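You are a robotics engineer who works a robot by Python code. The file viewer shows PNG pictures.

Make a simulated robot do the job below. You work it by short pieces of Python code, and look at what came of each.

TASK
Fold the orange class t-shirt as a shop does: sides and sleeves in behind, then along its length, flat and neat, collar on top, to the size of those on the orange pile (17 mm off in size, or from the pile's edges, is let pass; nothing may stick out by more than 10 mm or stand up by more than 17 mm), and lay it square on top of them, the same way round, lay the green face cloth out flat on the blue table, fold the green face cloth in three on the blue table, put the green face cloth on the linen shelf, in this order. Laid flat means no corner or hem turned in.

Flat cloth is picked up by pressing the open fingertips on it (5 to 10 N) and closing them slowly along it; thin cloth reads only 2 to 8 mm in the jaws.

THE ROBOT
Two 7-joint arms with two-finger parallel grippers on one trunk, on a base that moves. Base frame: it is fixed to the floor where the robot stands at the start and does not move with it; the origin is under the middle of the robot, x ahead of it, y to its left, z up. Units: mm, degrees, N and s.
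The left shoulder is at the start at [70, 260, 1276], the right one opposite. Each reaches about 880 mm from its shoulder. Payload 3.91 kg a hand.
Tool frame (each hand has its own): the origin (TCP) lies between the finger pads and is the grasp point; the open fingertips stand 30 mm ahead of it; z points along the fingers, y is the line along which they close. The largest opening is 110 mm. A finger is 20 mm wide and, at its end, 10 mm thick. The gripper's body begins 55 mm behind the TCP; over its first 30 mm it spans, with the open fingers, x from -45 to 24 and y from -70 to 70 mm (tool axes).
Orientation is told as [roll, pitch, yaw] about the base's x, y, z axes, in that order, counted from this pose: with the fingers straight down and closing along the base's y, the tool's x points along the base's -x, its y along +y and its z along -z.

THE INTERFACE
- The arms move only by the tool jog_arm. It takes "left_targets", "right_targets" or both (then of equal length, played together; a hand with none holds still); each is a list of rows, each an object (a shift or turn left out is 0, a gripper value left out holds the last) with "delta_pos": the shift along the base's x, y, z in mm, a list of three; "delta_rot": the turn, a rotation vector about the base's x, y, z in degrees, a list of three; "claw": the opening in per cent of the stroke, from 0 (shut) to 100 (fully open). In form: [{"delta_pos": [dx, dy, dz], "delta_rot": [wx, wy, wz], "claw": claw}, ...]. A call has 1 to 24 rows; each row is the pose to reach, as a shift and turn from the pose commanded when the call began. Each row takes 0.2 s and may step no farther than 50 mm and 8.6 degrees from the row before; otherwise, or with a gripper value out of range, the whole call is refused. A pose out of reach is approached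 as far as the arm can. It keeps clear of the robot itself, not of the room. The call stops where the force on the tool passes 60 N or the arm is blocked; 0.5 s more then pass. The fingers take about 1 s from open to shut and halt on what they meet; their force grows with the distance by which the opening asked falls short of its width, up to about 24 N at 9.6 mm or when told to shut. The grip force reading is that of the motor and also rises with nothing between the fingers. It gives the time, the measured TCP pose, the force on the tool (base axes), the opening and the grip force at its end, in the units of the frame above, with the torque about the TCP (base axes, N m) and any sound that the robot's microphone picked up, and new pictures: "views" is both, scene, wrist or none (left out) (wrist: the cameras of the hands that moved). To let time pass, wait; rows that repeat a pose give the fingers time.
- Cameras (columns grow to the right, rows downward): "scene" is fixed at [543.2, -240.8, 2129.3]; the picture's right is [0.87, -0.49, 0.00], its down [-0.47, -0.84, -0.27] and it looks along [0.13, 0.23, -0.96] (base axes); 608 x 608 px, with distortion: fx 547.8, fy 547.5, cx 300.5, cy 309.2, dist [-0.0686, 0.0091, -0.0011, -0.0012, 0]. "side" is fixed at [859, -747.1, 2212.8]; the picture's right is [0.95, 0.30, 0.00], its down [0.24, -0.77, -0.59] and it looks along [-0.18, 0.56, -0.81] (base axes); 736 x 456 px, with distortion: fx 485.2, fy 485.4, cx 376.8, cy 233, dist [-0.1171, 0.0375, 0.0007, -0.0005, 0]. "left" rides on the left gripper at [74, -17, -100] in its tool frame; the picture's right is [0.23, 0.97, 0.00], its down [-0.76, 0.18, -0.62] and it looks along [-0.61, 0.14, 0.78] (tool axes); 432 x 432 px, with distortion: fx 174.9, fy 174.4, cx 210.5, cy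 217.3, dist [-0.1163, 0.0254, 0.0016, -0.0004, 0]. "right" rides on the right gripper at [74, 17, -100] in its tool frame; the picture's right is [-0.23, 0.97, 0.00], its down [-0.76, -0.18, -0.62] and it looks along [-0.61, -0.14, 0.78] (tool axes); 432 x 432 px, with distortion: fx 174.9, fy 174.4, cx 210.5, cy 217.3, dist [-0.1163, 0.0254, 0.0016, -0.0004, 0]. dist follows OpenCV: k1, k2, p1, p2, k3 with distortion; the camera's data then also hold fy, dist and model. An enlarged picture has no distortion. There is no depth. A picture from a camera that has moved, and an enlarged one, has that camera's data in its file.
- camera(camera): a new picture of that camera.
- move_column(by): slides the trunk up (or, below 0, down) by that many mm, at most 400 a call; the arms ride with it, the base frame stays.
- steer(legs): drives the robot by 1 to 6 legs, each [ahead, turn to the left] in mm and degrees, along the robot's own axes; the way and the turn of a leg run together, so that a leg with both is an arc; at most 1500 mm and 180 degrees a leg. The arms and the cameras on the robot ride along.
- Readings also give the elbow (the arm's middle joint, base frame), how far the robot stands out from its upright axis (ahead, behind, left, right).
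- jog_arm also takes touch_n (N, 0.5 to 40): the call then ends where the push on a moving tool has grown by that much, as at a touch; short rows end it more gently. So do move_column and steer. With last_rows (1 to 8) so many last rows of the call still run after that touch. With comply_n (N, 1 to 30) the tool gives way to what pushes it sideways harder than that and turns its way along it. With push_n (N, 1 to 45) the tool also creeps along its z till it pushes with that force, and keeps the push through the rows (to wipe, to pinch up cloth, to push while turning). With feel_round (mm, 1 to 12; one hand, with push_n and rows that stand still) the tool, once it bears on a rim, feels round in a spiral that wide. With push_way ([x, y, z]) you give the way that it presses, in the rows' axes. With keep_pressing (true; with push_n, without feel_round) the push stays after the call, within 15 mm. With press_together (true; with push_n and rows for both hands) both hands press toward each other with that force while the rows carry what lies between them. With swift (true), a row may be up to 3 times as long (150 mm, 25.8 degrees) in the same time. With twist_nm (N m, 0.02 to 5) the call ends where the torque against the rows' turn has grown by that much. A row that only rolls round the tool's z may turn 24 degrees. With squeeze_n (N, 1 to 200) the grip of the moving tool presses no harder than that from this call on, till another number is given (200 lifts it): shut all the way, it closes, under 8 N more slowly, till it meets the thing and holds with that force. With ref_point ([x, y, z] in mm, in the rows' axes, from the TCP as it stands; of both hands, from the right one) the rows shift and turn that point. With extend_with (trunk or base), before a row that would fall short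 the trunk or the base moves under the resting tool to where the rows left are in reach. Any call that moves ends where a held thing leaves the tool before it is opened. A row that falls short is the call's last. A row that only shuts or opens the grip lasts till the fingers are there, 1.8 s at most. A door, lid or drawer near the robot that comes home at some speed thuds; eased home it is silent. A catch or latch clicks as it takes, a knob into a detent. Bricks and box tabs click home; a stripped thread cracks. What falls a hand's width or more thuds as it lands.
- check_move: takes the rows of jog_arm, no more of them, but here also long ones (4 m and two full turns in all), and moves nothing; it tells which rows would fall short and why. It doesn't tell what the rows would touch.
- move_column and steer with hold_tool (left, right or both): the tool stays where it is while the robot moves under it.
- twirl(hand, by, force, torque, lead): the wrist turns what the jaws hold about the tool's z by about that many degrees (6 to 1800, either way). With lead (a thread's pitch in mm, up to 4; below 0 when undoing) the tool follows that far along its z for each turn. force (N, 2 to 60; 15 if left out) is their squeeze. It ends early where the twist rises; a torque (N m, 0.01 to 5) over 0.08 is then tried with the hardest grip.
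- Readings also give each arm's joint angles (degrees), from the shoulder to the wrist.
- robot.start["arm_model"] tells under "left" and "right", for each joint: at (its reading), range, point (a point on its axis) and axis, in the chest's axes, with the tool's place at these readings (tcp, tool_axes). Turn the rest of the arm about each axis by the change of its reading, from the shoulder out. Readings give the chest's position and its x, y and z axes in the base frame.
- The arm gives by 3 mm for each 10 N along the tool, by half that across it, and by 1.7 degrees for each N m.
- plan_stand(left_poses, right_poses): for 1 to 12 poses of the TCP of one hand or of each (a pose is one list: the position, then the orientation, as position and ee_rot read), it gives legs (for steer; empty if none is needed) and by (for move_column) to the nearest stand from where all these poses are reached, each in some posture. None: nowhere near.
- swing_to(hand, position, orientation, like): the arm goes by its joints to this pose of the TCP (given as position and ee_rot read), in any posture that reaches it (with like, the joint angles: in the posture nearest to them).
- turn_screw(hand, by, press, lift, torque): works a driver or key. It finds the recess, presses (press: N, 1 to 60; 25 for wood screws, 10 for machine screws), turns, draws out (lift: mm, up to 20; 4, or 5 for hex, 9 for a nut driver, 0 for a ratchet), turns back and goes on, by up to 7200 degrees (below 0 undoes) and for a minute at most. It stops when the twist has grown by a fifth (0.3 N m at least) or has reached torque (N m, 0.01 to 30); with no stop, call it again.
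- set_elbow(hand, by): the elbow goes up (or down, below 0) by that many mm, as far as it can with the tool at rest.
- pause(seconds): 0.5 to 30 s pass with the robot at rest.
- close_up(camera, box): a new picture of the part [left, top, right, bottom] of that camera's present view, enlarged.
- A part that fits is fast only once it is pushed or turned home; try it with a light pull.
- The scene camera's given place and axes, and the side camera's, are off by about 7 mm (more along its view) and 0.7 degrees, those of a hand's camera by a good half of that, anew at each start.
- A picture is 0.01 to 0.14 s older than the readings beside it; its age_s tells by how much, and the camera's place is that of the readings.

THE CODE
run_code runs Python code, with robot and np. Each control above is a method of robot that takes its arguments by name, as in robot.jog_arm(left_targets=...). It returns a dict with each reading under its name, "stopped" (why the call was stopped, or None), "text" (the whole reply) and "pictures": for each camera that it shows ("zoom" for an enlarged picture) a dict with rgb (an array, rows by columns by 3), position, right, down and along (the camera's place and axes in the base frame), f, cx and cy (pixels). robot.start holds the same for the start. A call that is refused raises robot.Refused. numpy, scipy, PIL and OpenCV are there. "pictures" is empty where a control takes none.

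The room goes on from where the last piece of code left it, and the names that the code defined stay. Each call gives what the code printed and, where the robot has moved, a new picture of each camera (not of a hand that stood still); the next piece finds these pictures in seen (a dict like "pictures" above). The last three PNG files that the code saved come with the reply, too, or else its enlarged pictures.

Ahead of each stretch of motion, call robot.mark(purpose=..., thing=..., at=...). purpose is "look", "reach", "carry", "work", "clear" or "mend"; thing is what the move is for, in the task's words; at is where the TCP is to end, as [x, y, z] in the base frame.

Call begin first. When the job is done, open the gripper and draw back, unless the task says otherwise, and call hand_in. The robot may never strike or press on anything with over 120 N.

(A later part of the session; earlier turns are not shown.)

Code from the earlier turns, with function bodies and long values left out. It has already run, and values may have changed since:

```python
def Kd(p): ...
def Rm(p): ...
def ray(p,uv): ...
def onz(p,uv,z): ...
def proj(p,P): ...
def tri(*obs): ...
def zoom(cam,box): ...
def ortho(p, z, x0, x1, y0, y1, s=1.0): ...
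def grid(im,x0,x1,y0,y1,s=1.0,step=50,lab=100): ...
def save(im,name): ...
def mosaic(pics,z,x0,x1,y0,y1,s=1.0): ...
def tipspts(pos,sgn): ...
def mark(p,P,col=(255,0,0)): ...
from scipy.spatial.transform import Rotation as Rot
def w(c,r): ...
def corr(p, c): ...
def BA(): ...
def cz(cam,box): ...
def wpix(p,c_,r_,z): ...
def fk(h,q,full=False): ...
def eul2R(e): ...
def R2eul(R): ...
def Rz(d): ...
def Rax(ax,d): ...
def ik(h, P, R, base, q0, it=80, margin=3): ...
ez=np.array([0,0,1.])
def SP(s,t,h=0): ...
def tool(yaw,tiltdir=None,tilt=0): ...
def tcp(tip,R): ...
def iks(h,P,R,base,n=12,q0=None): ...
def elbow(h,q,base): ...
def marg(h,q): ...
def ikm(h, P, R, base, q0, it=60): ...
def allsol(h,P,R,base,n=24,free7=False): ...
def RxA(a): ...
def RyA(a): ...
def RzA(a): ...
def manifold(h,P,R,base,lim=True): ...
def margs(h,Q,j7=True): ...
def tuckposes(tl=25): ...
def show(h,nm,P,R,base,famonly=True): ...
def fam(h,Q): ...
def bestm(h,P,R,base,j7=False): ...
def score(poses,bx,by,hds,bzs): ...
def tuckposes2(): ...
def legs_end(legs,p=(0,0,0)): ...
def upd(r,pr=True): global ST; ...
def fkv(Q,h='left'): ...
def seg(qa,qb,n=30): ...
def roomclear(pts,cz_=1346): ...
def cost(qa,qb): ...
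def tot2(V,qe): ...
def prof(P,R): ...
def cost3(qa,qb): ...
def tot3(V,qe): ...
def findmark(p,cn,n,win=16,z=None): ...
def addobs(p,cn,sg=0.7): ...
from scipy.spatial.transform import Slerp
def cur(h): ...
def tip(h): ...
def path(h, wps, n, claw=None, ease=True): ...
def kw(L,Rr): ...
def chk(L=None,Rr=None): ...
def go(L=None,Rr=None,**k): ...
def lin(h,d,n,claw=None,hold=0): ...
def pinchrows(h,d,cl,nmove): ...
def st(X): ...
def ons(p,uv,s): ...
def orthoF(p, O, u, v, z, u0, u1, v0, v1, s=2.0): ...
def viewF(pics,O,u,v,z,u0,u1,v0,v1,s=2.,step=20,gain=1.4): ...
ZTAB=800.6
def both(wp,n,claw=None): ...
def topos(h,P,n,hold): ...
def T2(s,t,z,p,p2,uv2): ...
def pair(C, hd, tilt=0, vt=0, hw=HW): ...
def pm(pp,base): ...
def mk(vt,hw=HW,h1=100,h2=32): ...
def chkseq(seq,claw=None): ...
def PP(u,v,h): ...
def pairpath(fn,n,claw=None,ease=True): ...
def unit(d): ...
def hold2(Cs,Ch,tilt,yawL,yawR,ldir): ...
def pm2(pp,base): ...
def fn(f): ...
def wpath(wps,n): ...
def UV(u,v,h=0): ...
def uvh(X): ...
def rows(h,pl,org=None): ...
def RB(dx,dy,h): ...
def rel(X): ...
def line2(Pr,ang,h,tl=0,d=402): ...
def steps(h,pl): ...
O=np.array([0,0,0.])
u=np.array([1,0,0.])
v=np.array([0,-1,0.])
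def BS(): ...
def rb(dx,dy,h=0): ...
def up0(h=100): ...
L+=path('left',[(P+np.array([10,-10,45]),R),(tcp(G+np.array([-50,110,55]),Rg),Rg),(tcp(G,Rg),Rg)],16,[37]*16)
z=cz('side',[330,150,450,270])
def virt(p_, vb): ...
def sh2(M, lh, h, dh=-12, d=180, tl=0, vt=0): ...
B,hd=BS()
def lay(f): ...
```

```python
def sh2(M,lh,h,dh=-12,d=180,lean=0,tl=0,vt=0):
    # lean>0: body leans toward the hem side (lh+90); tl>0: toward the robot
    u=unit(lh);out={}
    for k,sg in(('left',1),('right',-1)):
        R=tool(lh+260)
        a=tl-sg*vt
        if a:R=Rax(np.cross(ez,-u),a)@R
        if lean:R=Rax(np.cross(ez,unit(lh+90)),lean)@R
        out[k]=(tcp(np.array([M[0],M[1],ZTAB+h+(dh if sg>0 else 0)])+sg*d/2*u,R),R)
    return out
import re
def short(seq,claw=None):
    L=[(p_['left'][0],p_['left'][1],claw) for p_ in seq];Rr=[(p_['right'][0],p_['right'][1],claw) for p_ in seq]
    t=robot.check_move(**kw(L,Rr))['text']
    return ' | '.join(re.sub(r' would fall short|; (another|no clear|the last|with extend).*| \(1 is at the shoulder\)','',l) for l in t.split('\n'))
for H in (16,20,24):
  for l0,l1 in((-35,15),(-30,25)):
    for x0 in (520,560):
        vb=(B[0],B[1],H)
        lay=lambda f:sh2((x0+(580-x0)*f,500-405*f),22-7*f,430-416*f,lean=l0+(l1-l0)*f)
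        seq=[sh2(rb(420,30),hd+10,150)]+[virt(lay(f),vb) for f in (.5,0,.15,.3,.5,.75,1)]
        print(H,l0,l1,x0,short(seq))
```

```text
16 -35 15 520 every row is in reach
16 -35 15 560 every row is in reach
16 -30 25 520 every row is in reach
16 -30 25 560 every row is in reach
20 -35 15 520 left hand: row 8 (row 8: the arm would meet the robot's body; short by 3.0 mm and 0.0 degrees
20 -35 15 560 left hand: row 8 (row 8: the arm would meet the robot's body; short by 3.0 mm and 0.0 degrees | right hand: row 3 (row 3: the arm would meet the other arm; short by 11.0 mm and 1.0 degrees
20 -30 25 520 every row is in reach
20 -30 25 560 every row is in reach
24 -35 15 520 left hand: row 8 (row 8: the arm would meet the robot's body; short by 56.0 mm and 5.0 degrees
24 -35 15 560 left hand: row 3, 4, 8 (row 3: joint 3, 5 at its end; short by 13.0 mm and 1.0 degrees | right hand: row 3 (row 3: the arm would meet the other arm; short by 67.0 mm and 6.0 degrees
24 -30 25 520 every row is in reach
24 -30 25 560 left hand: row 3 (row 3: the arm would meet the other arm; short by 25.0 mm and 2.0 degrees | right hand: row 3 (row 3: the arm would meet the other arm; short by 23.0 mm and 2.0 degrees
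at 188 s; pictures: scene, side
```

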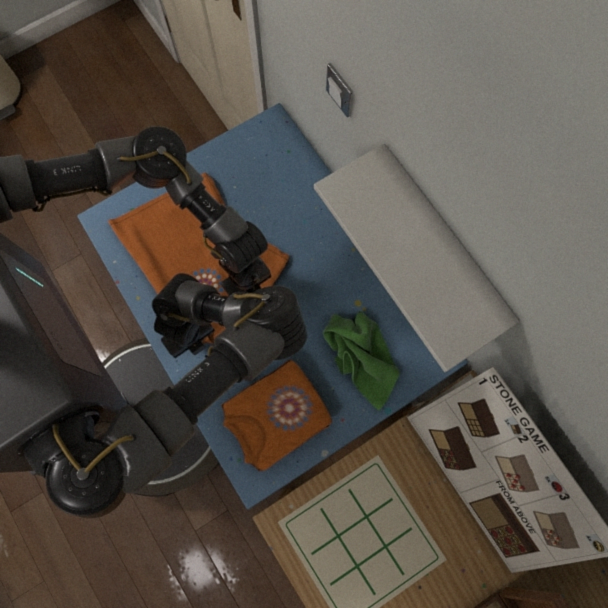

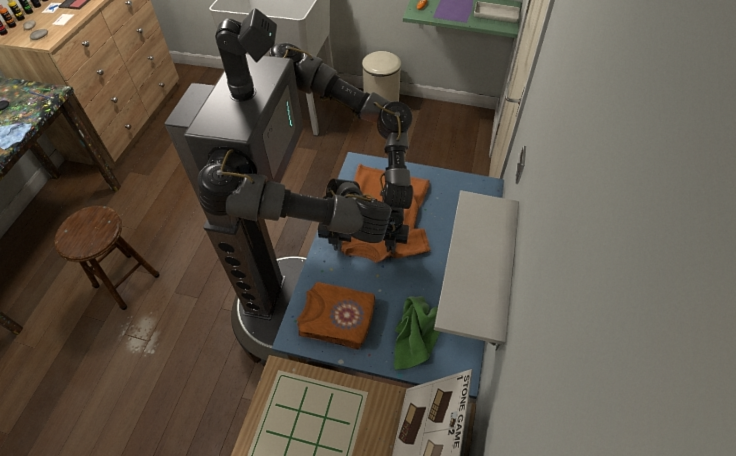

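```python
M0=(tip('left')+tip('right'))/2;print(M0,np.degrees(np.arctan2(*(tip('left')-tip('right'))[[1,0]])))
for l0,l1 in((-35,0),(-40,0),(-30,0)):
    for x0,y0 in ((520,500),(540,480),(500,480)):
        lay=lambda f:sh2((x0+(570-x0)*f,y0-405*f),20-8*f,430-416*f,lean=l0+(l1-l0)*f)
        lift=lambda f:sh2((M0[0]+(x0-M0[0])*f,M0[1]+(y0-M0[1])*f),17.4+2.6*f,14+446*f,lean=l0*f)
        seq=[lift(f) for f in(.1,.3,.5,.7,.85,1)]+[lay(f) for f in (0,.15,.3,.5,.75,1)]
        print(l0,l1,x0,y0,short(seq))
```

```text
[533.7 139.5 809. ] 17.35689921928604
-35 0 520 500 every row is in reach
-35 0 540 480 every row is in reach
-35 0 500 480 every row is in reach
-40 0 520 500 every row is in reach
-40 0 540 480 left hand: row 6 (row 6: joint 3, 5 at its end; short by 7.0 mm and 1.0 degrees
-40 0 500 480 every row is in reach
-30 0 520 500 right hand: row 6, 7 (row 6: the arm would meet the robot's body; short by 47.0 mm and 2.0 degrees
-30 0 540 480 every row is in reach
-30 0 500 480 right hand: row 6, 7 (row 6: the arm would meet the robot's body; short by 20.0 mm and 1.0 degrees
at 188 s; pictures: scene, side
```

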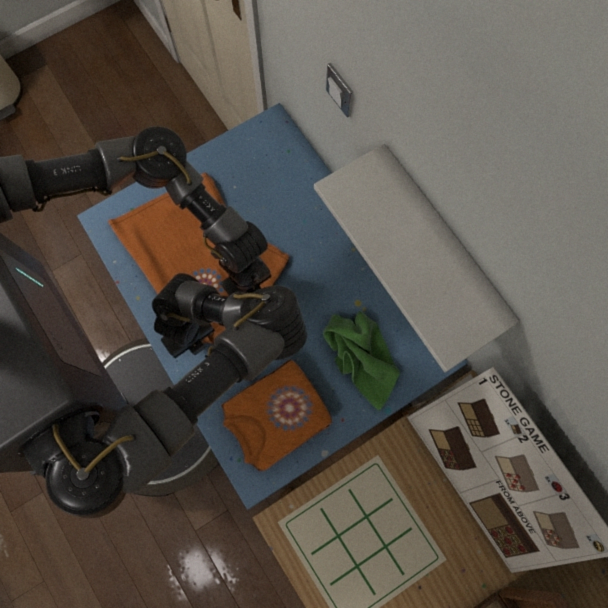

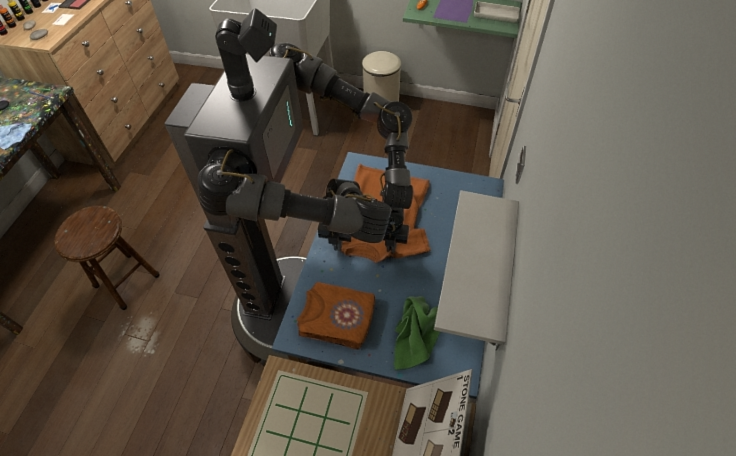

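```python
x0,y0,l0=525,495,-35
lift=lambda f:sh2((M0[0]+(x0-M0[0])*f,M0[1]+(y0-M0[1])*f),17.4+2.6*f,14+446*f,dh=-10-6*f,d=180,lean=l0*f)
L,Rr=pairpath(lift,20,0)
print(steps('left',L),steps('right',Rr));c=chk(L,Rr)
if 'every row' in c['text']:
    robot.mark(purpose='mend',thing='orange class t-shirt',at=[float(x) for x in L[-1][0]])
    r=go(L,Rr,views='both')
    z=cz('side',[280,20,500,240]);save(z['rgb'],'z.png')
```

```text
(np.float64(30.2), np.float64(1.9)) (np.float64(30.2), np.float64(1.9))
every row is in reach
left [615.1, 510.1, 1267.8] [-6.9, 34.7, -82.3] F [-1.4, -0.9, 0.7] open 3.9 g 24.4 q [138.8, 9.0, -146.5, 102.7, -80.6, 36.2, 63.3]
right [446.6, 448.1, 1285.1] [-6.9, 34.2, -82.1] F [1.7, -0.6, -0.7] open 3.1 g 15.7 q [113.1, -21.8, -78.0, 83.9, -59.2, 15.2, -65.2]
t 192.8 base [163.8, 122.7, 6.3] chest [164.7, 123.8, 1328.8]
at 193 s; pictures: scene, right, left, side, z.png
```

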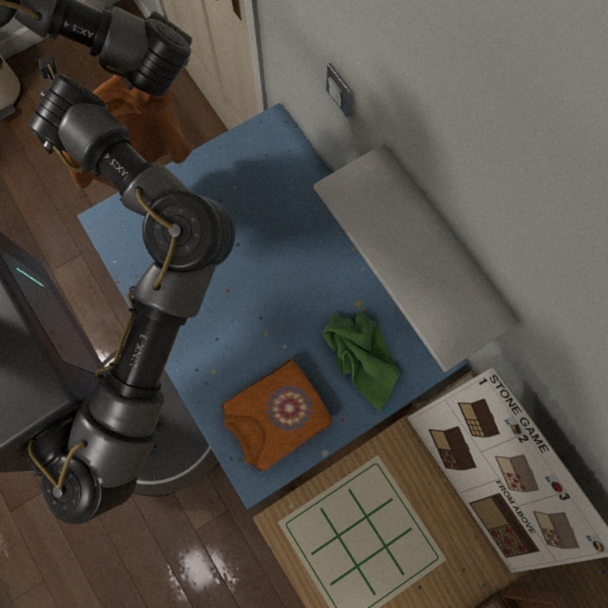

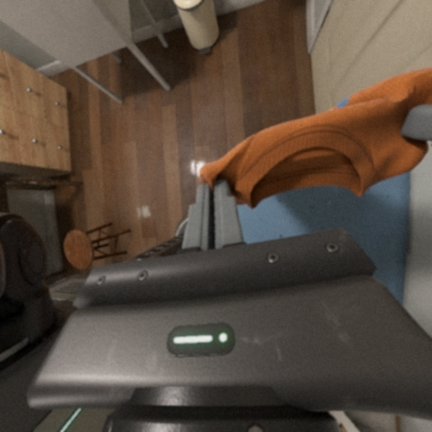

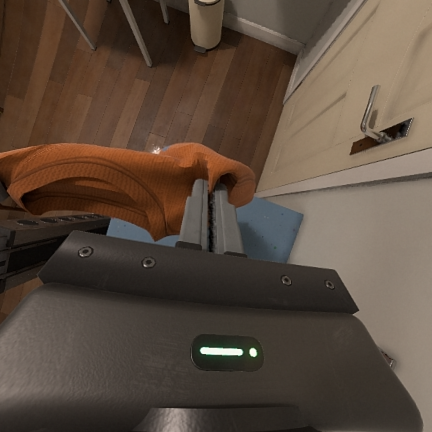

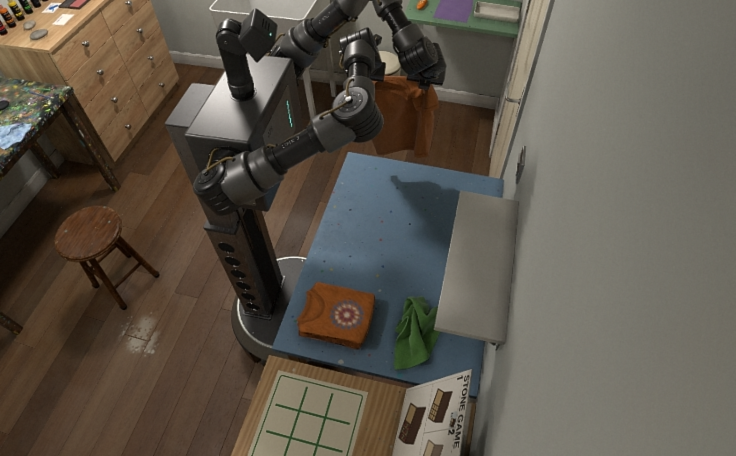

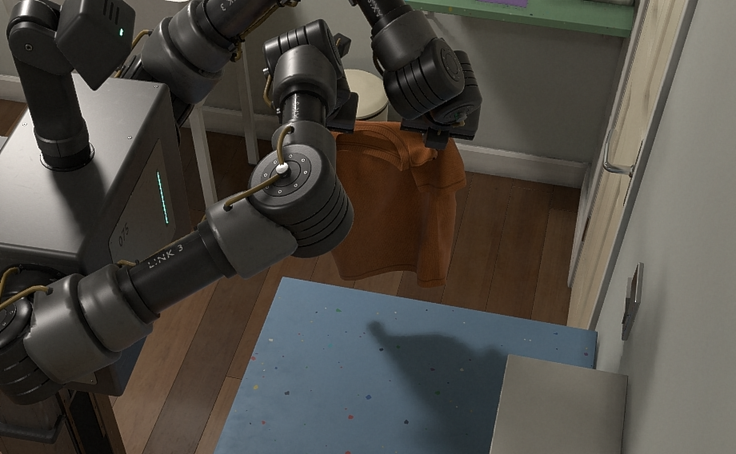

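```python
zs=cz('scene',[50,50,210,210]);zd=cz('side',[350,60,470,180])
save(np.clip(zs['rgb']*1.6,0,255).astype(np.uint8),'zs.png');save(np.clip(zd['rgb']*1.6,0,255).astype(np.uint8),'zd.png')
```

```text
at 197 s; pictures: zs.png, zd.png
```

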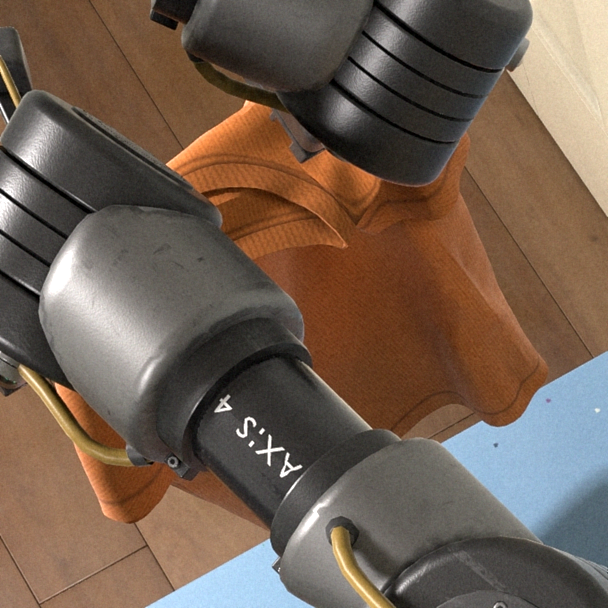

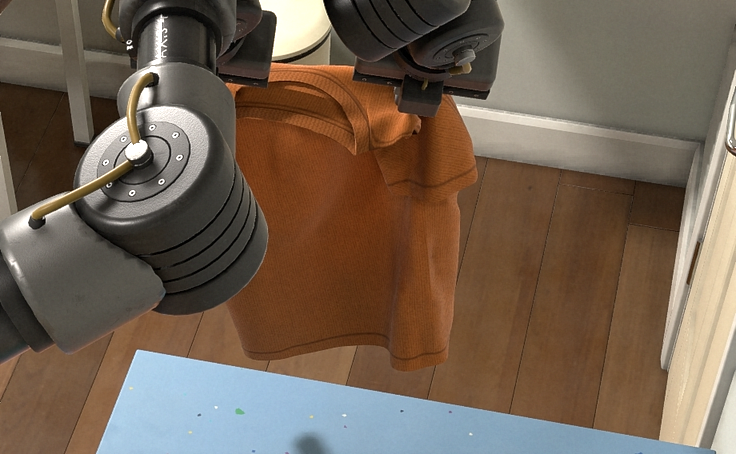

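```python
print(tri((zs,(500,427)),(zd,(402,371))))
print(tri((zs,(546,375)),(zd,(447,360))))
print(tri((zs,(450,403)),(zd,(370,345))))
for uv in [(250,359),(370,345),(402,371),(447,360)]:
    print(uv,[onz(zd,uv,ZTAB+h_).round(0) for h_ in (40,80,120)])
print(tip('left'),tip('right'))
```

```text
(array([626.4, 518.6, 919.7]), [3.0, 3.0])
(array([668.9, 525.6, 941.2]), [3.2, 3.2])
(array([596.7, 529.8, 942.3]), [5.7, 5.7])
(250, 359) [array([454., 567., 841.]), array([466., 528., 881.]), array([478., 490., 921.])]
(370, 345) [array([572., 626., 841.]), array([580., 586., 881.]), array([588., 546., 921.])]
(402, 371) [array([615., 599., 841.]), array([622., 560., 881.]), array([629., 520., 921.])]
(447, 360) [array([657., 629., 841.]), array([662., 589., 881.]), array([668., 549., 921.])]
[ 609.3  526.4 1243.3] [ 440.7  464.2 1260.5]
at 197 s; pictures: none, as the robot has not moved
```

```python
W=wpath([(525,495,460),(527,492,375),(531,462,325),(550,280,165),(570,85,15)],0)
def lay(f):
    x,y,h=W(f);g=(495-y)/410
    return sh2((x,y),20-7*g,h,dh=-16+12*g**2,d=180,lean=-35+43*g)
L,Rr=pairpath(lay,24,0)
print(steps('left',L),steps('right',Rr));c=chk(L,Rr)
if 'every row' in c['text']:
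    robot.mark(purpose='mend',thing='orange class t-shirt',at=[float(x) for x in L[-1][0]])
    r=go(L,Rr,views='both')
    zs=cz('scene',[80,130,340,390]);zd=cz('side',[320,140,460,280])
    save(zd['rgb'],'zd.png');save(viewF([zs],O,u,v,ZTAB+4,320,820,-600,-20,s=1.6,step=20),'o1.png')
```

```text
(np.float64(28.5), np.float64(2.4)) (np.float64(27.9), np.float64(2.4))
every row is in reach
left [657.1, 109.1, 840.7] [1.4, -7.9, -86.8] F [-0.7, 0.7, 0.4] open 3.9 g 24.6 q [77.5, -12.2, -124.2, 65.8, -48.5, 1.1, 79.2]
right [481.9, 68.7, 845.0] [1.3, -7.8, -87.0] F [1.0, 0.2, 0.0] open 3.1 g 14.3 q [77.9, -4.2, -130.2, 112.2, -65.1, -22.8, -60.2]
t 202.0 base [163.8, 122.7, 6.3] chest [164.7, 123.8, 1329.1]
at 202 s; pictures: scene, right, left, side, zd.png, o1.png
```

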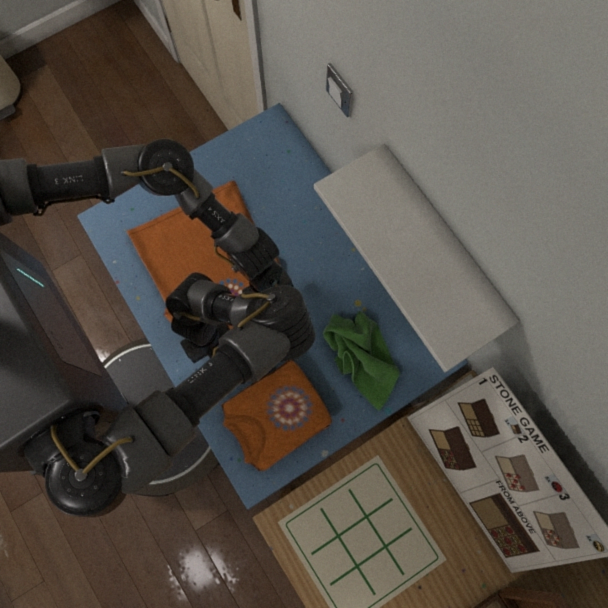

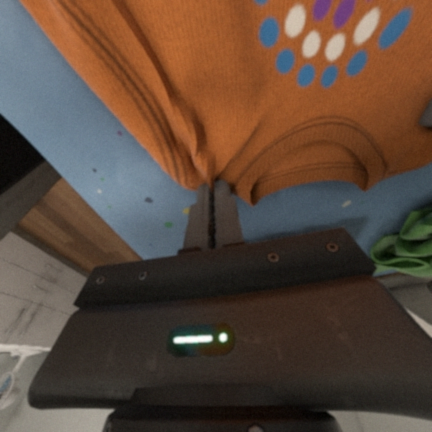

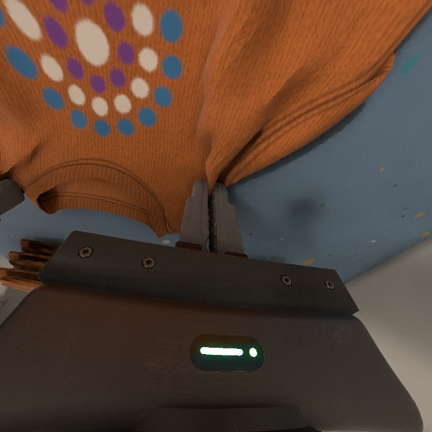

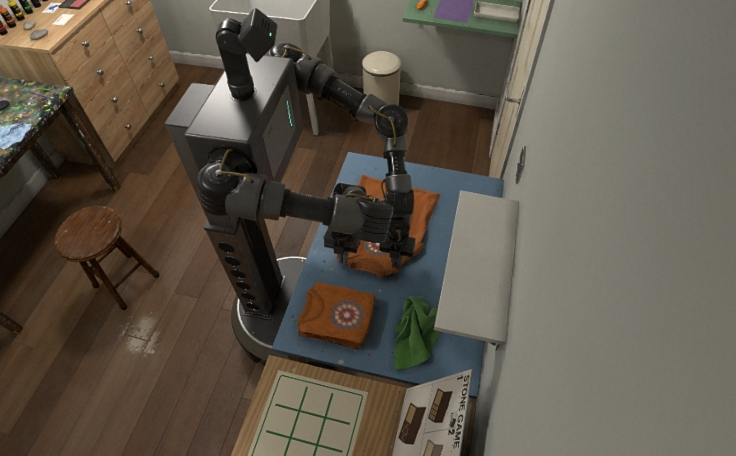

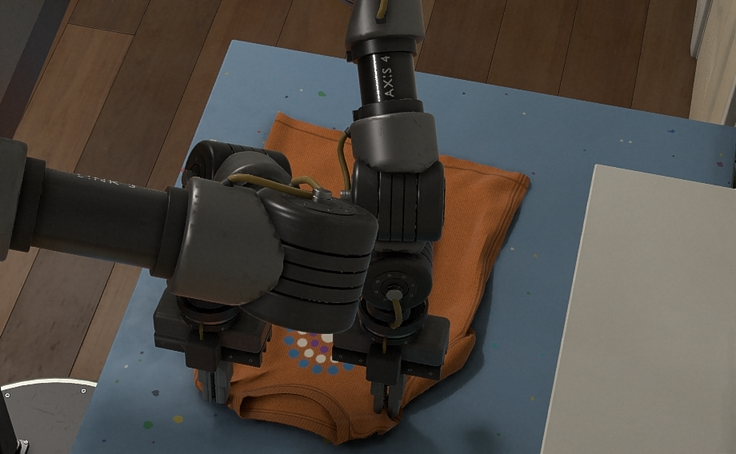

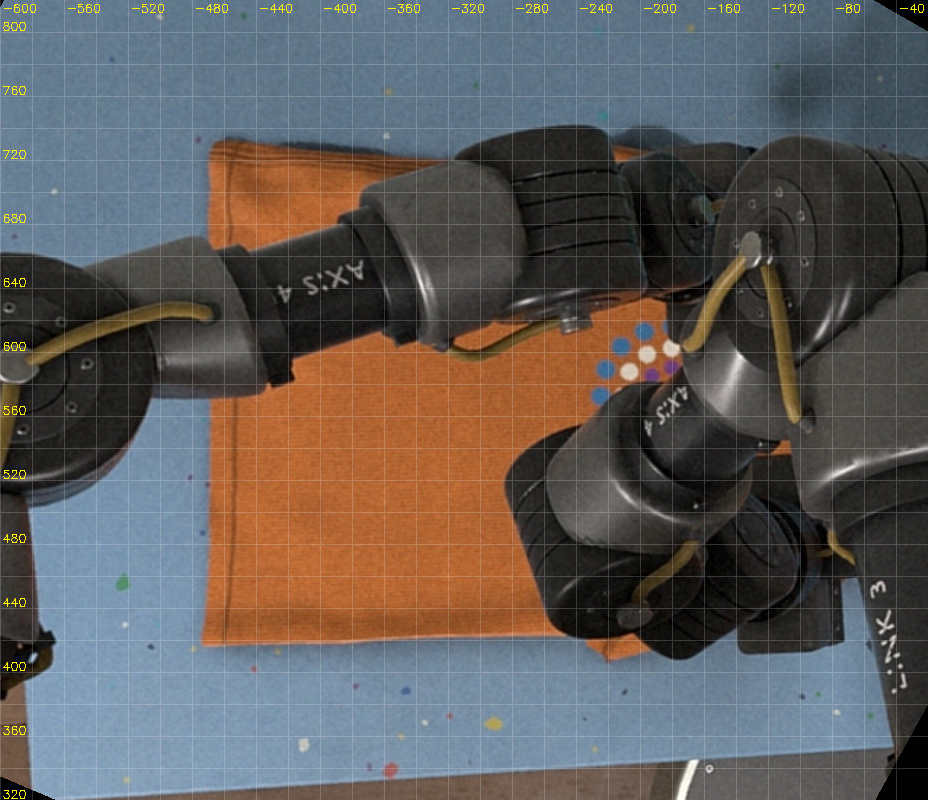

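```python
P,R=cur('left')
Rg=tool(271.3)
G=np.array([472,473,ZTAB+16.])
L=[(P,R,20),(P+np.array([0,0,4]),R,38)]
L+=path('left',[(P+np.array([-3,12,45]),R),(tcp(G+np.array([35,-80,45]),Rg),Rg),(tcp(G,Rg),Rg)],16,[38]*16)
print(steps('left',L));c=chk(L)
if 'every row' in c['text']:
    robot.mark(purpose='reach',thing='orange class t-shirt',at=[float(x) for x in L[-1][0]])
    r=go(L,views='both')
    z=cz('left',[110,110,310,310]);save(np.clip(z['rgb']*1.4,0,255).astype(np.uint8),'z1.png')
    zs=cz('scene',[80,130,340,390]);zd=cz('side',[320,140,460,280])
    save(zd['rgb'],'zd.png');save(viewF([zs],O,u,v,ZTAB+4,320,820,-600,-20,s=1.6,step=20),'o1.png')
```

```text
(np.float64(38.3), np.float64(0.8))
every row is in reach
left [472.3, 473.4, 846.8] [0.1, 0.0, -88.7] F [0.7, -0.1, 0.4] open 42.0 g 0.0 q [74.9, 46.4, -122.8, 118.5, -54.0, -29.0, 60.7]
right [481.4, 68.3, 844.9] [1.2, -7.8, -87.0] F [0.6, -0.3, 0.1] open 3.1 g 14.9 q [78.0, -4.2, -130.1, 112.5, -65.2, -22.7, -60.1]
t 206.5 base [163.8, 122.7, 6.3] chest [164.8, 123.9, 1328.0]
at 207 s; pictures: scene, left, side, z1.png, zd.png, o1.png
```

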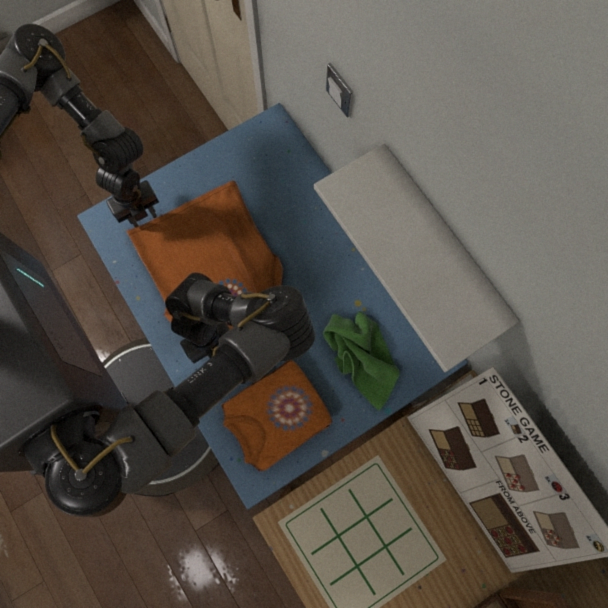

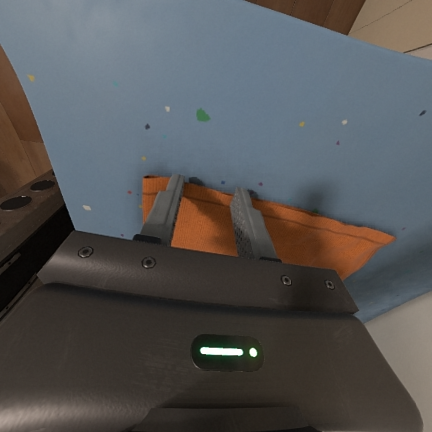

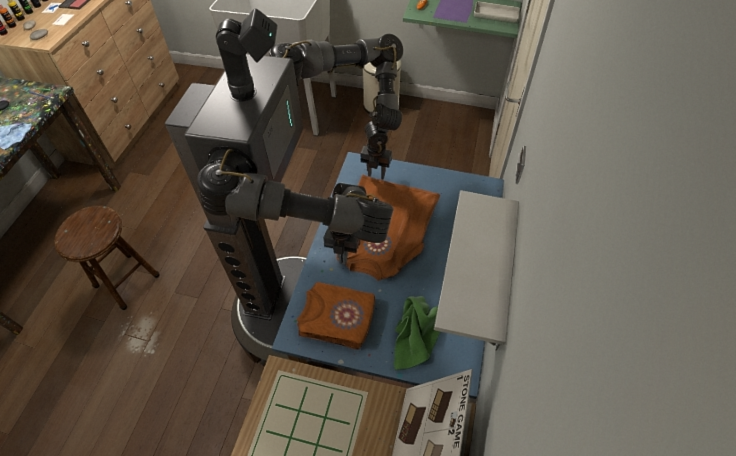

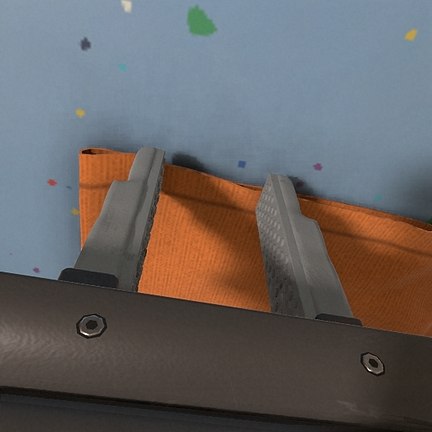

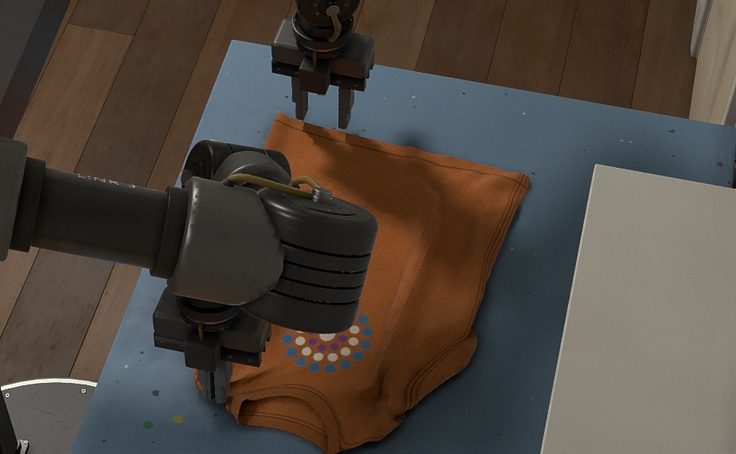

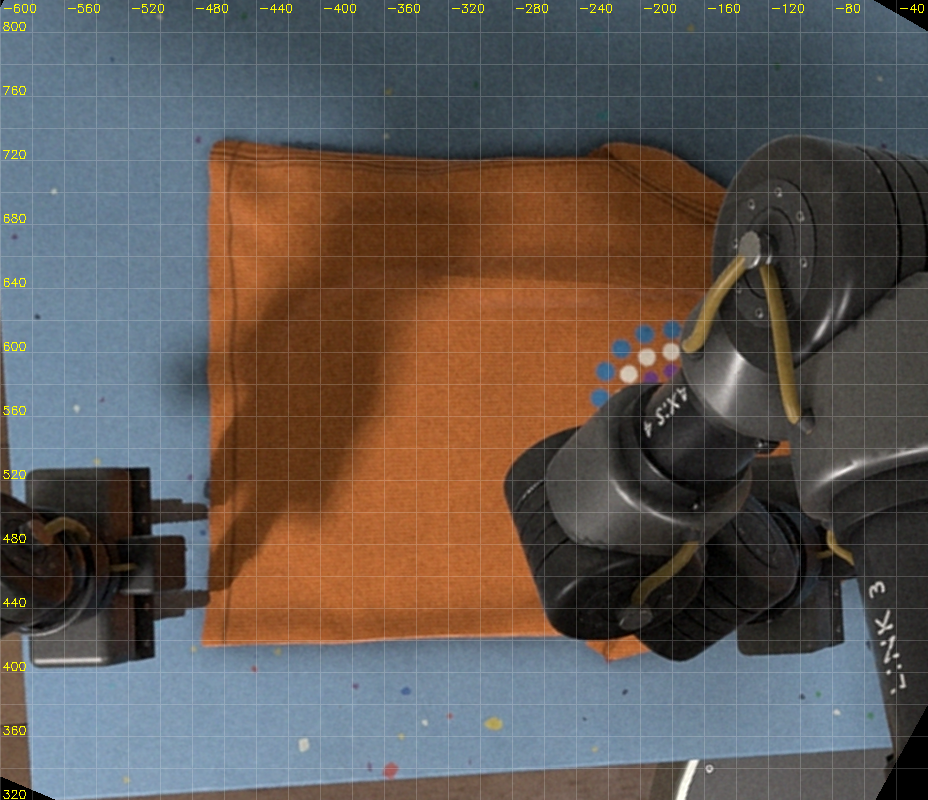

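```python
za=cz('left',[135,150,205,220]);save(np.clip(za['rgb']*1.6,0,255).astype(np.uint8),'z1.png')
zb=cz('left',[230,160,330,260]);save(np.clip(zb['rgb']*1.6,0,255).astype(np.uint8),'z2.png')
zc=cz('left',[310,180,410,280]);save(np.clip(zc['rgb']*1.6,0,255).astype(np.uint8),'z3.png')
print([onz(z,uv,ZTAB+4).round(1) for uv in[(80,150),(100,152),(130,153),(200,173),(250,188),(350,207)]])
```

```text
[array([415.8, 466.5, 804.6]), array([424.3, 467.8, 804.6]), array([437. , 470.6, 804.6]), array([469. , 468.8, 804.6]), array([493.7, 467. , 804.6]), array([544.9, 469.2, 804.6])]
at 207 s; pictures: z1.png, z2.png, z3.png
```

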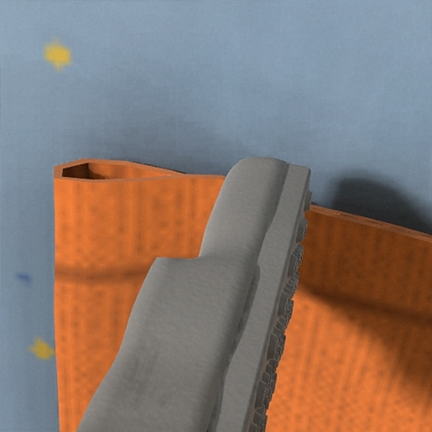

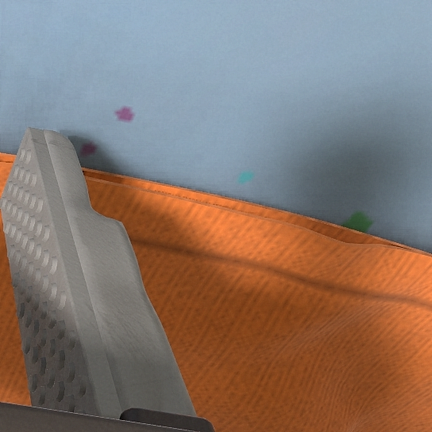

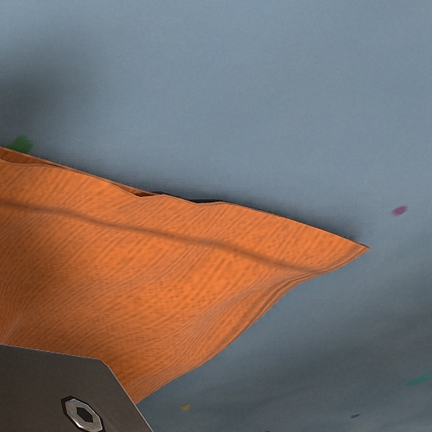

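```python
robot.mark(purpose='reach',thing='orange class t-shirt',at=[487,451,833])
P,R=cur('left')
L=[(np.array([480,461,844.]),R,40),(np.array([486,452,839.]),R,40),(np.array([487,451,835.]),R,40)]
r=go(L)
r=go(lin('left',[0,0,-1],1,claw=[40]*2,hold=1),push_n=7)
r=go(pinchrows('left',[0,0,0],[35,30,25,20,15,10,5,0,0],1),push_n=7,views='wrist')
z=cz('left',[150,130,270,250]);save(np.clip(z['rgb']*1.5,0,255).astype(np.uint8),'z1.png')
```

```text
left [487.1, 450.5, 834.9] [-0.1, 0.0, -88.7] F [0.4, -0.1, 0.5] open 44.0 g 0.0 q [73.4, 41.6, -121.7, 115.1, -54.5, -28.3, 62.9]
right [481.3, 68.4, 845.0] [1.2, -7.8, -87.0] F [0.7, 0.2, 0.1] open 3.1 g 15.0 q [78.0, -4.2, -130.1, 112.5, -65.2, -22.7, -60.1]
t 207.8 base [163.8, 122.7, 6.3] chest [164.8, 124.0, 1328.0]
left [487.0, 450.7, 832.9] [0.0, 0.1, -88.7] F [-0.9, 0.6, 7.9] open 44.0 g 0.0 q [73.1, 41.6, -121.6, 114.6, -54.2, -28.4, 62.5]
right [480.9, 68.3, 845.2] [1.2, -7.8, -87.0] F [0.9, 0.0, 0.1] open 3.1 g 15.2 q [77.9, -4.2, -130.1, 112.5, -65.2, -22.7, -60.1]
t 208.4 base [163.8, 122.7, 6.3] chest [164.1, 123.8, 1328.2]
left [487.1, 450.7, 833.1] [0.0, -0.2, -88.8] F [0.9, -0.1, 5.1] open 6.7 g 3.7 q [72.9, 41.9, -121.2, 114.6, -54.2, -28.3, 61.9]
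right [480.9, 68.2, 845.1] [1.2, -7.8, -87.0] F [0.8, 0.2, 0.1] open 3.1 g 14.7 q [78.0, -4.2, -130.1, 112.5, -65.2, -22.7, -60.1]
t 216.8 base [163.8, 122.7, 6.3] chest [164.1, 123.7, 1328.0]
at 217 s; pictures: scene, left, side, z1.png
```

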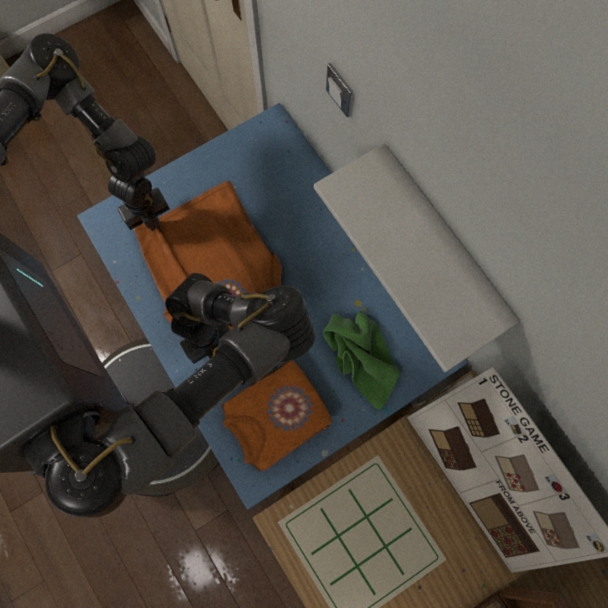

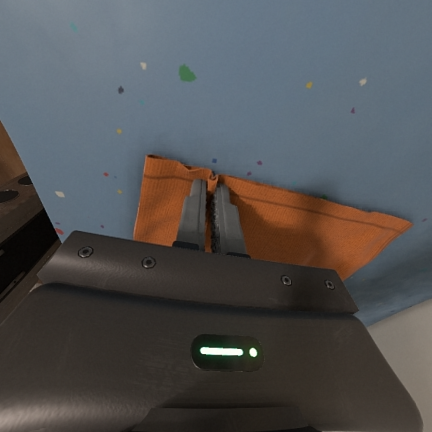

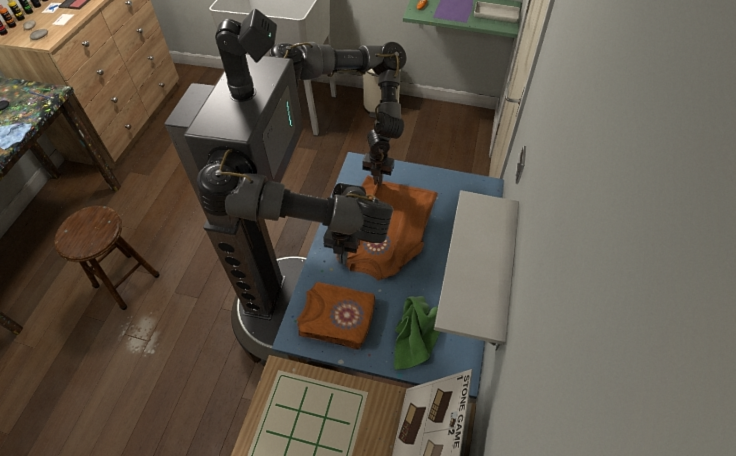

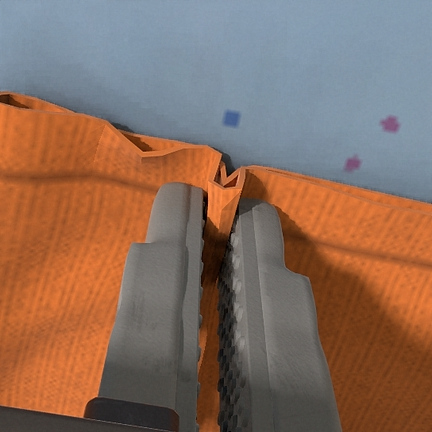

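```python
c_=robot.camera(camera='left');print([k for k in c_ if 'open' in k], c_.get('left_opening'),c_.get('left_grasp_force'))
def line3(M,ang,h,lean=0,d=392,dh=0):
    # lean>0: body leans away from the robot (ang-90)
    ax_=unit(ang);R=tool(ang+180,unit(ang-90),lean);P=np.array([M[0],M[1],ZTAB+h])
    return {'right':(tcp(P-d/2*ax_,R),R),'left':(tcp(P+d/2*ax_+dh*ez,R),R)}
Mend=np.array([668,306,0.]);U=unit(22)
for back in (80,100,130):
  vb=(B[0]-back*np.cos(np.radians(14.3)),B[1]-back*np.sin(np.radians(14.3)),22.3)
  for l0,l1 in((30,-12),(20,-12),(35,-18)):
    lay=lambda f:line3(Mend-335*(1-f)*U,112,335-323*f,l0+(l1-l0)*f)
    seq=[line3(rb(330,130),hd+86,100)]+[virt(p_,vb) for p_ in [line3(Mend-335*U,112,380,l0)]+[lay(f) for f in(0,.25,.5,.75,1)]]
    print(back,l0,l1,short(seq))
```

```text
[] None None
80 30 -12 every row is in reach
80 20 -12 every row is in reach
80 35 -18 every row is in reach
100 30 -12 every row is in reach
100 20 -12 every row is in reach
100 35 -18 every row is in reach
130 30 -12 every row is in reach
130 20 -12 every row is in reach
130 35 -18 every row is in reach
at 217 s; pictures: scene, side
```

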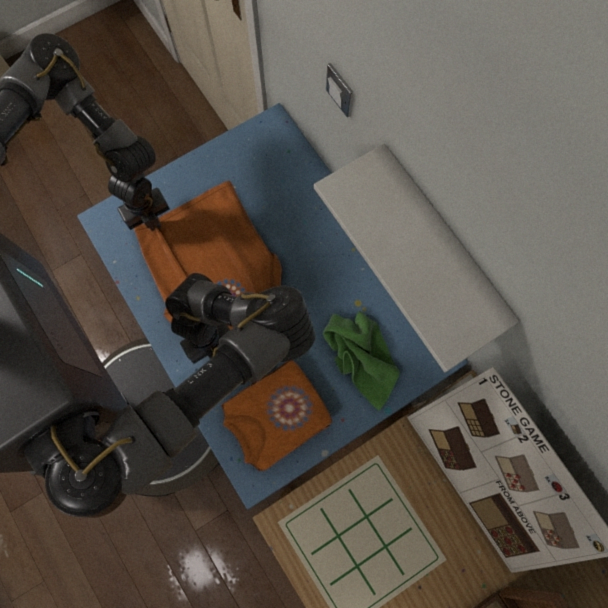

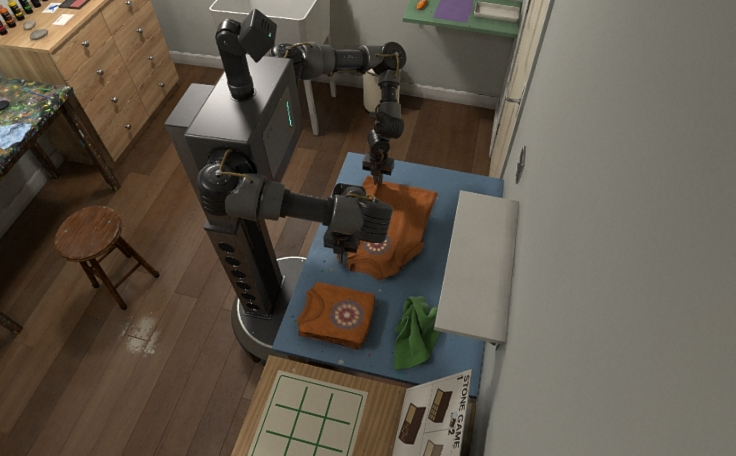

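```python
vb=(B[0]-100*np.cos(np.radians(14.3)),B[1]-100*np.sin(np.radians(14.3)),22.3)
T=virt(line3(Mend-335*U,112,385,22),vb)
tl_,tr_=tip('left'),tip('right');print(np.linalg.norm(tl_-tr_))
TL=T['left'][0]+30*T['left'][1][:,2];TR=T['right'][0]+30*T['right'][1][:,2]
SL={k:Slerp([0,1],Rot.from_matrix([cur(k)[1],T[k][1]])) for k in('left','right')}
def lift(f):
    out={}
    for k,a_,b_ in(('left',tl_,TL),('right',tr_,TR)):
        P=a_+(b_-a_)*np.array([f**1.6,f**2.2,f]);P[0]+=45*np.sin(np.pi*f)
        R=SL[k](min(1,f)).as_matrix();out[k]=(tcp(P,R),R)
    return out
L,Rr=pairpath(lift,20,0)
L=[(cur('left')[0]+2*ez,cur('left')[1],0)]+L;Rr=[(cur('right')[0],cur('right')[1],0)]+Rr
print([round(np.linalg.norm(a_[0]+30*a_[1][:,2]-b_[0]-30*b_[1][:,2])) for a_,b_ in zip(L,Rr)])
print(steps('left',L),steps('right',Rr));c=chk(L,Rr)
if 'every row' in c['text']:
    robot.mark(purpose='work',thing='orange class t-shirt',at=[float(x) for x in L[-1][0]])
    r=go(L,Rr,views='both')
    z=cz('side',[270,90,470,290]);save(np.clip(z['rgb']*1.4,0,255).astype(np.uint8),'z.png')
    z=cz('left',[150,130,270,250]);save(np.clip(z['rgb']*1.5,0,255).astype(np.uint8),'z1.png')
```

```text
386.65978814105506
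[387, 387, 387, 387, 387, 387, 387, 387, 387, 387, 387, 388, 388, 388, 389, 389, 390, 390, 391, 392, 392]
(np.float64(27.0), np.float64(1.2)) (np.float64(25.6), np.float64(1.3))
every row is in reach
left [455.7, 318.6, 1211.2] [-22.1, 0.2, -83.9] F [-0.1, -0.7, 0.0] open 3.4 g 23.5 q [121.9, 27.6, -100.8, 134.1, -64.6, 44.0, 111.8]
right [497.4, -71.5, 1213.2] [-22.0, 0.0, -83.8] F [0.6, 0.0, -0.5] open 3.1 g 15.5 q [126.7, 38.0, -107.1, 137.5, -68.2, 45.5, -78.3]
t 221.5 base [163.8, 122.7, 6.3] chest [164.7, 124.1, 1328.1]
at 222 s; pictures: scene, right, left, side, z.png, z1.png
```

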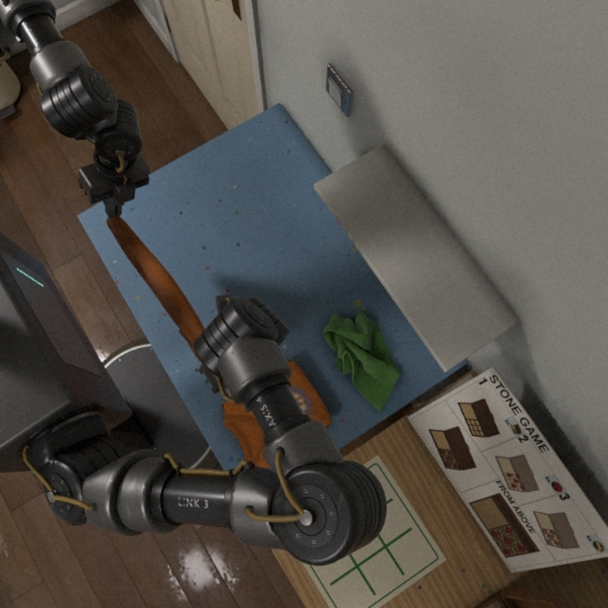

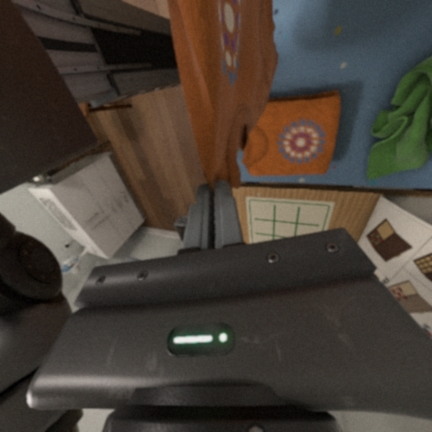

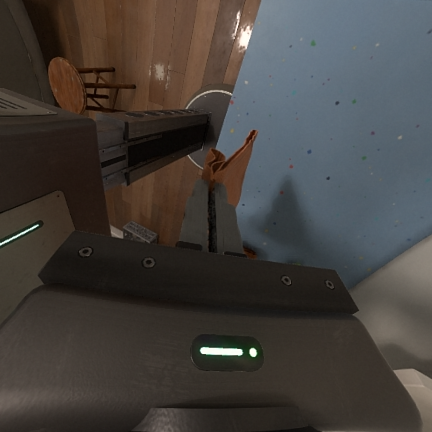

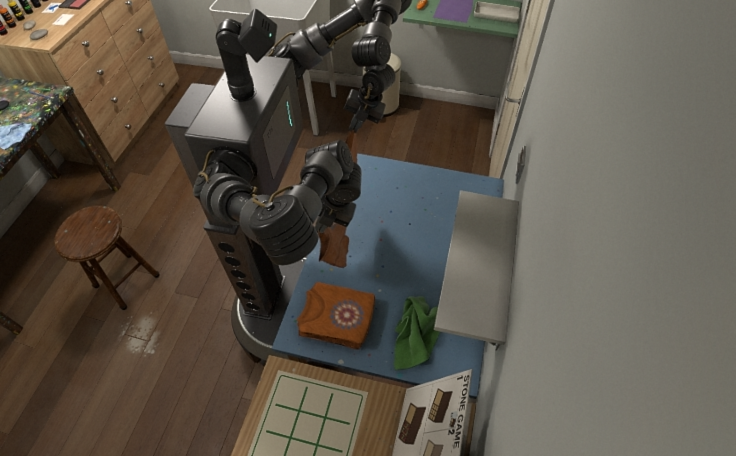

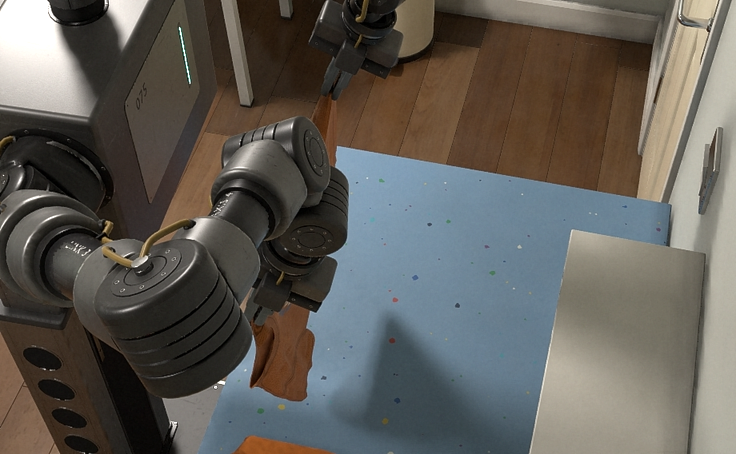

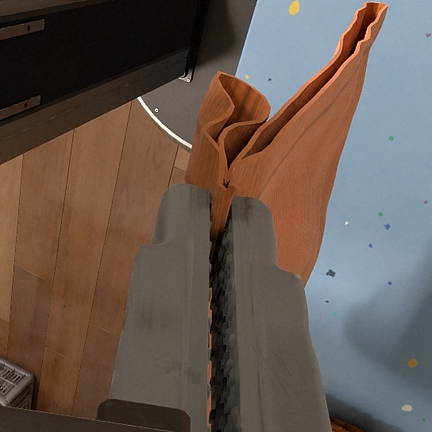

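```python
zr=cz('right',[120,0,320,200]);save(np.clip(zr['rgb']*1.6,0,255).astype(np.uint8),'z1.png')
zd=cz('side',[305,215,375,285]);save(np.clip(zd['rgb']*1.6,0,255).astype(np.uint8),'z2.png')
zs=cz('scene',[90,200,290,400]);save(np.clip(zs['rgb']*1.6,0,255).astype(np.uint8),'z3.png')
```

```text
at 223 s; pictures: z1.png, z2.png, z3.png
```

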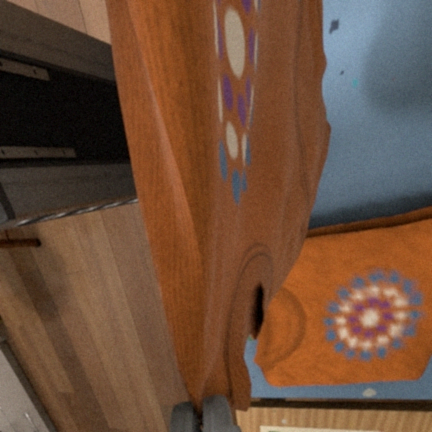

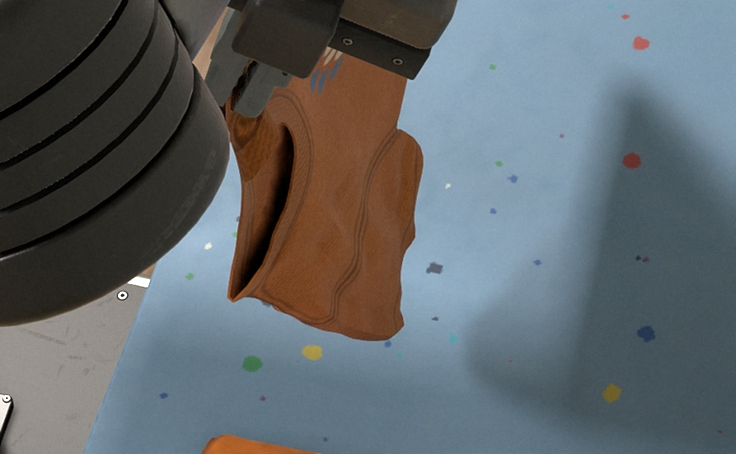

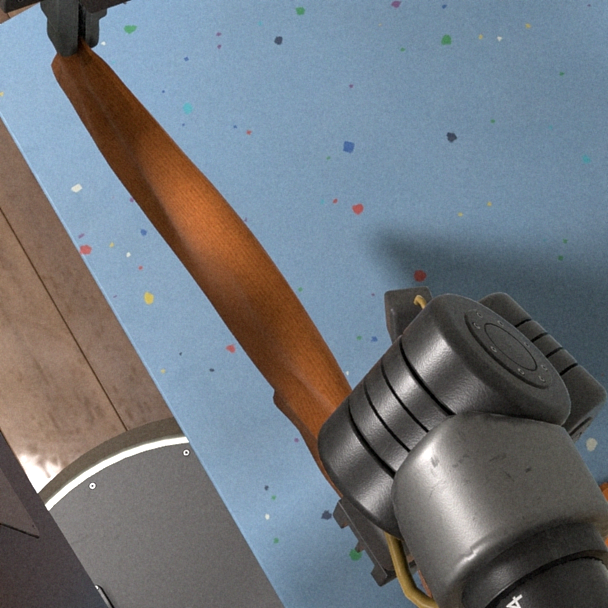

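```python
robot.mark(purpose='work',thing='orange class t-shirt',at=[295,362,1211])
r=upd(robot.steer(legs=[[-100,16]]))
print(tip('left'),tip('right'),(tip('left')+tip('right'))/2,Mend-335*U)
zd=cz('side',[250,120,410,280]);save(np.clip(zd['rgb']*1.6,0,255).astype(np.uint8),'z2.png')
zs=cz('scene',[40,190,280,430]);save(np.clip(zs['rgb']*1.6,0,255).astype(np.uint8),'z3.png')
```

```text
left [296.4, 366.9, 1211.3] [-22.1, 0.2, -68.0] F [0.2, -0.4, 0.2] open 3.4 g 23.9 q [121.9, 27.6, -100.9, 133.9, -64.7, 44.1, 111.6]
right [443.1, 3.7, 1212.6] [-22.0, 0.0, -67.9] F [0.5, 0.8, -0.5] open 3.1 g 15.8 q [126.6, 37.9, -107.1, 137.5, -68.2, 45.3, -78.3]
t 225.2 base [69.8, 98.4, 22.4] chest [69.3, 99.8, 1328.1]
[ 285.9  362.8 1183.5] [ 432.7   -0.5 1184.8] [ 359.3  181.1 1184.1] [357.4 180.5   0. ]
at 226 s; pictures: scene, right, left, side, z2.png, z3.png
```

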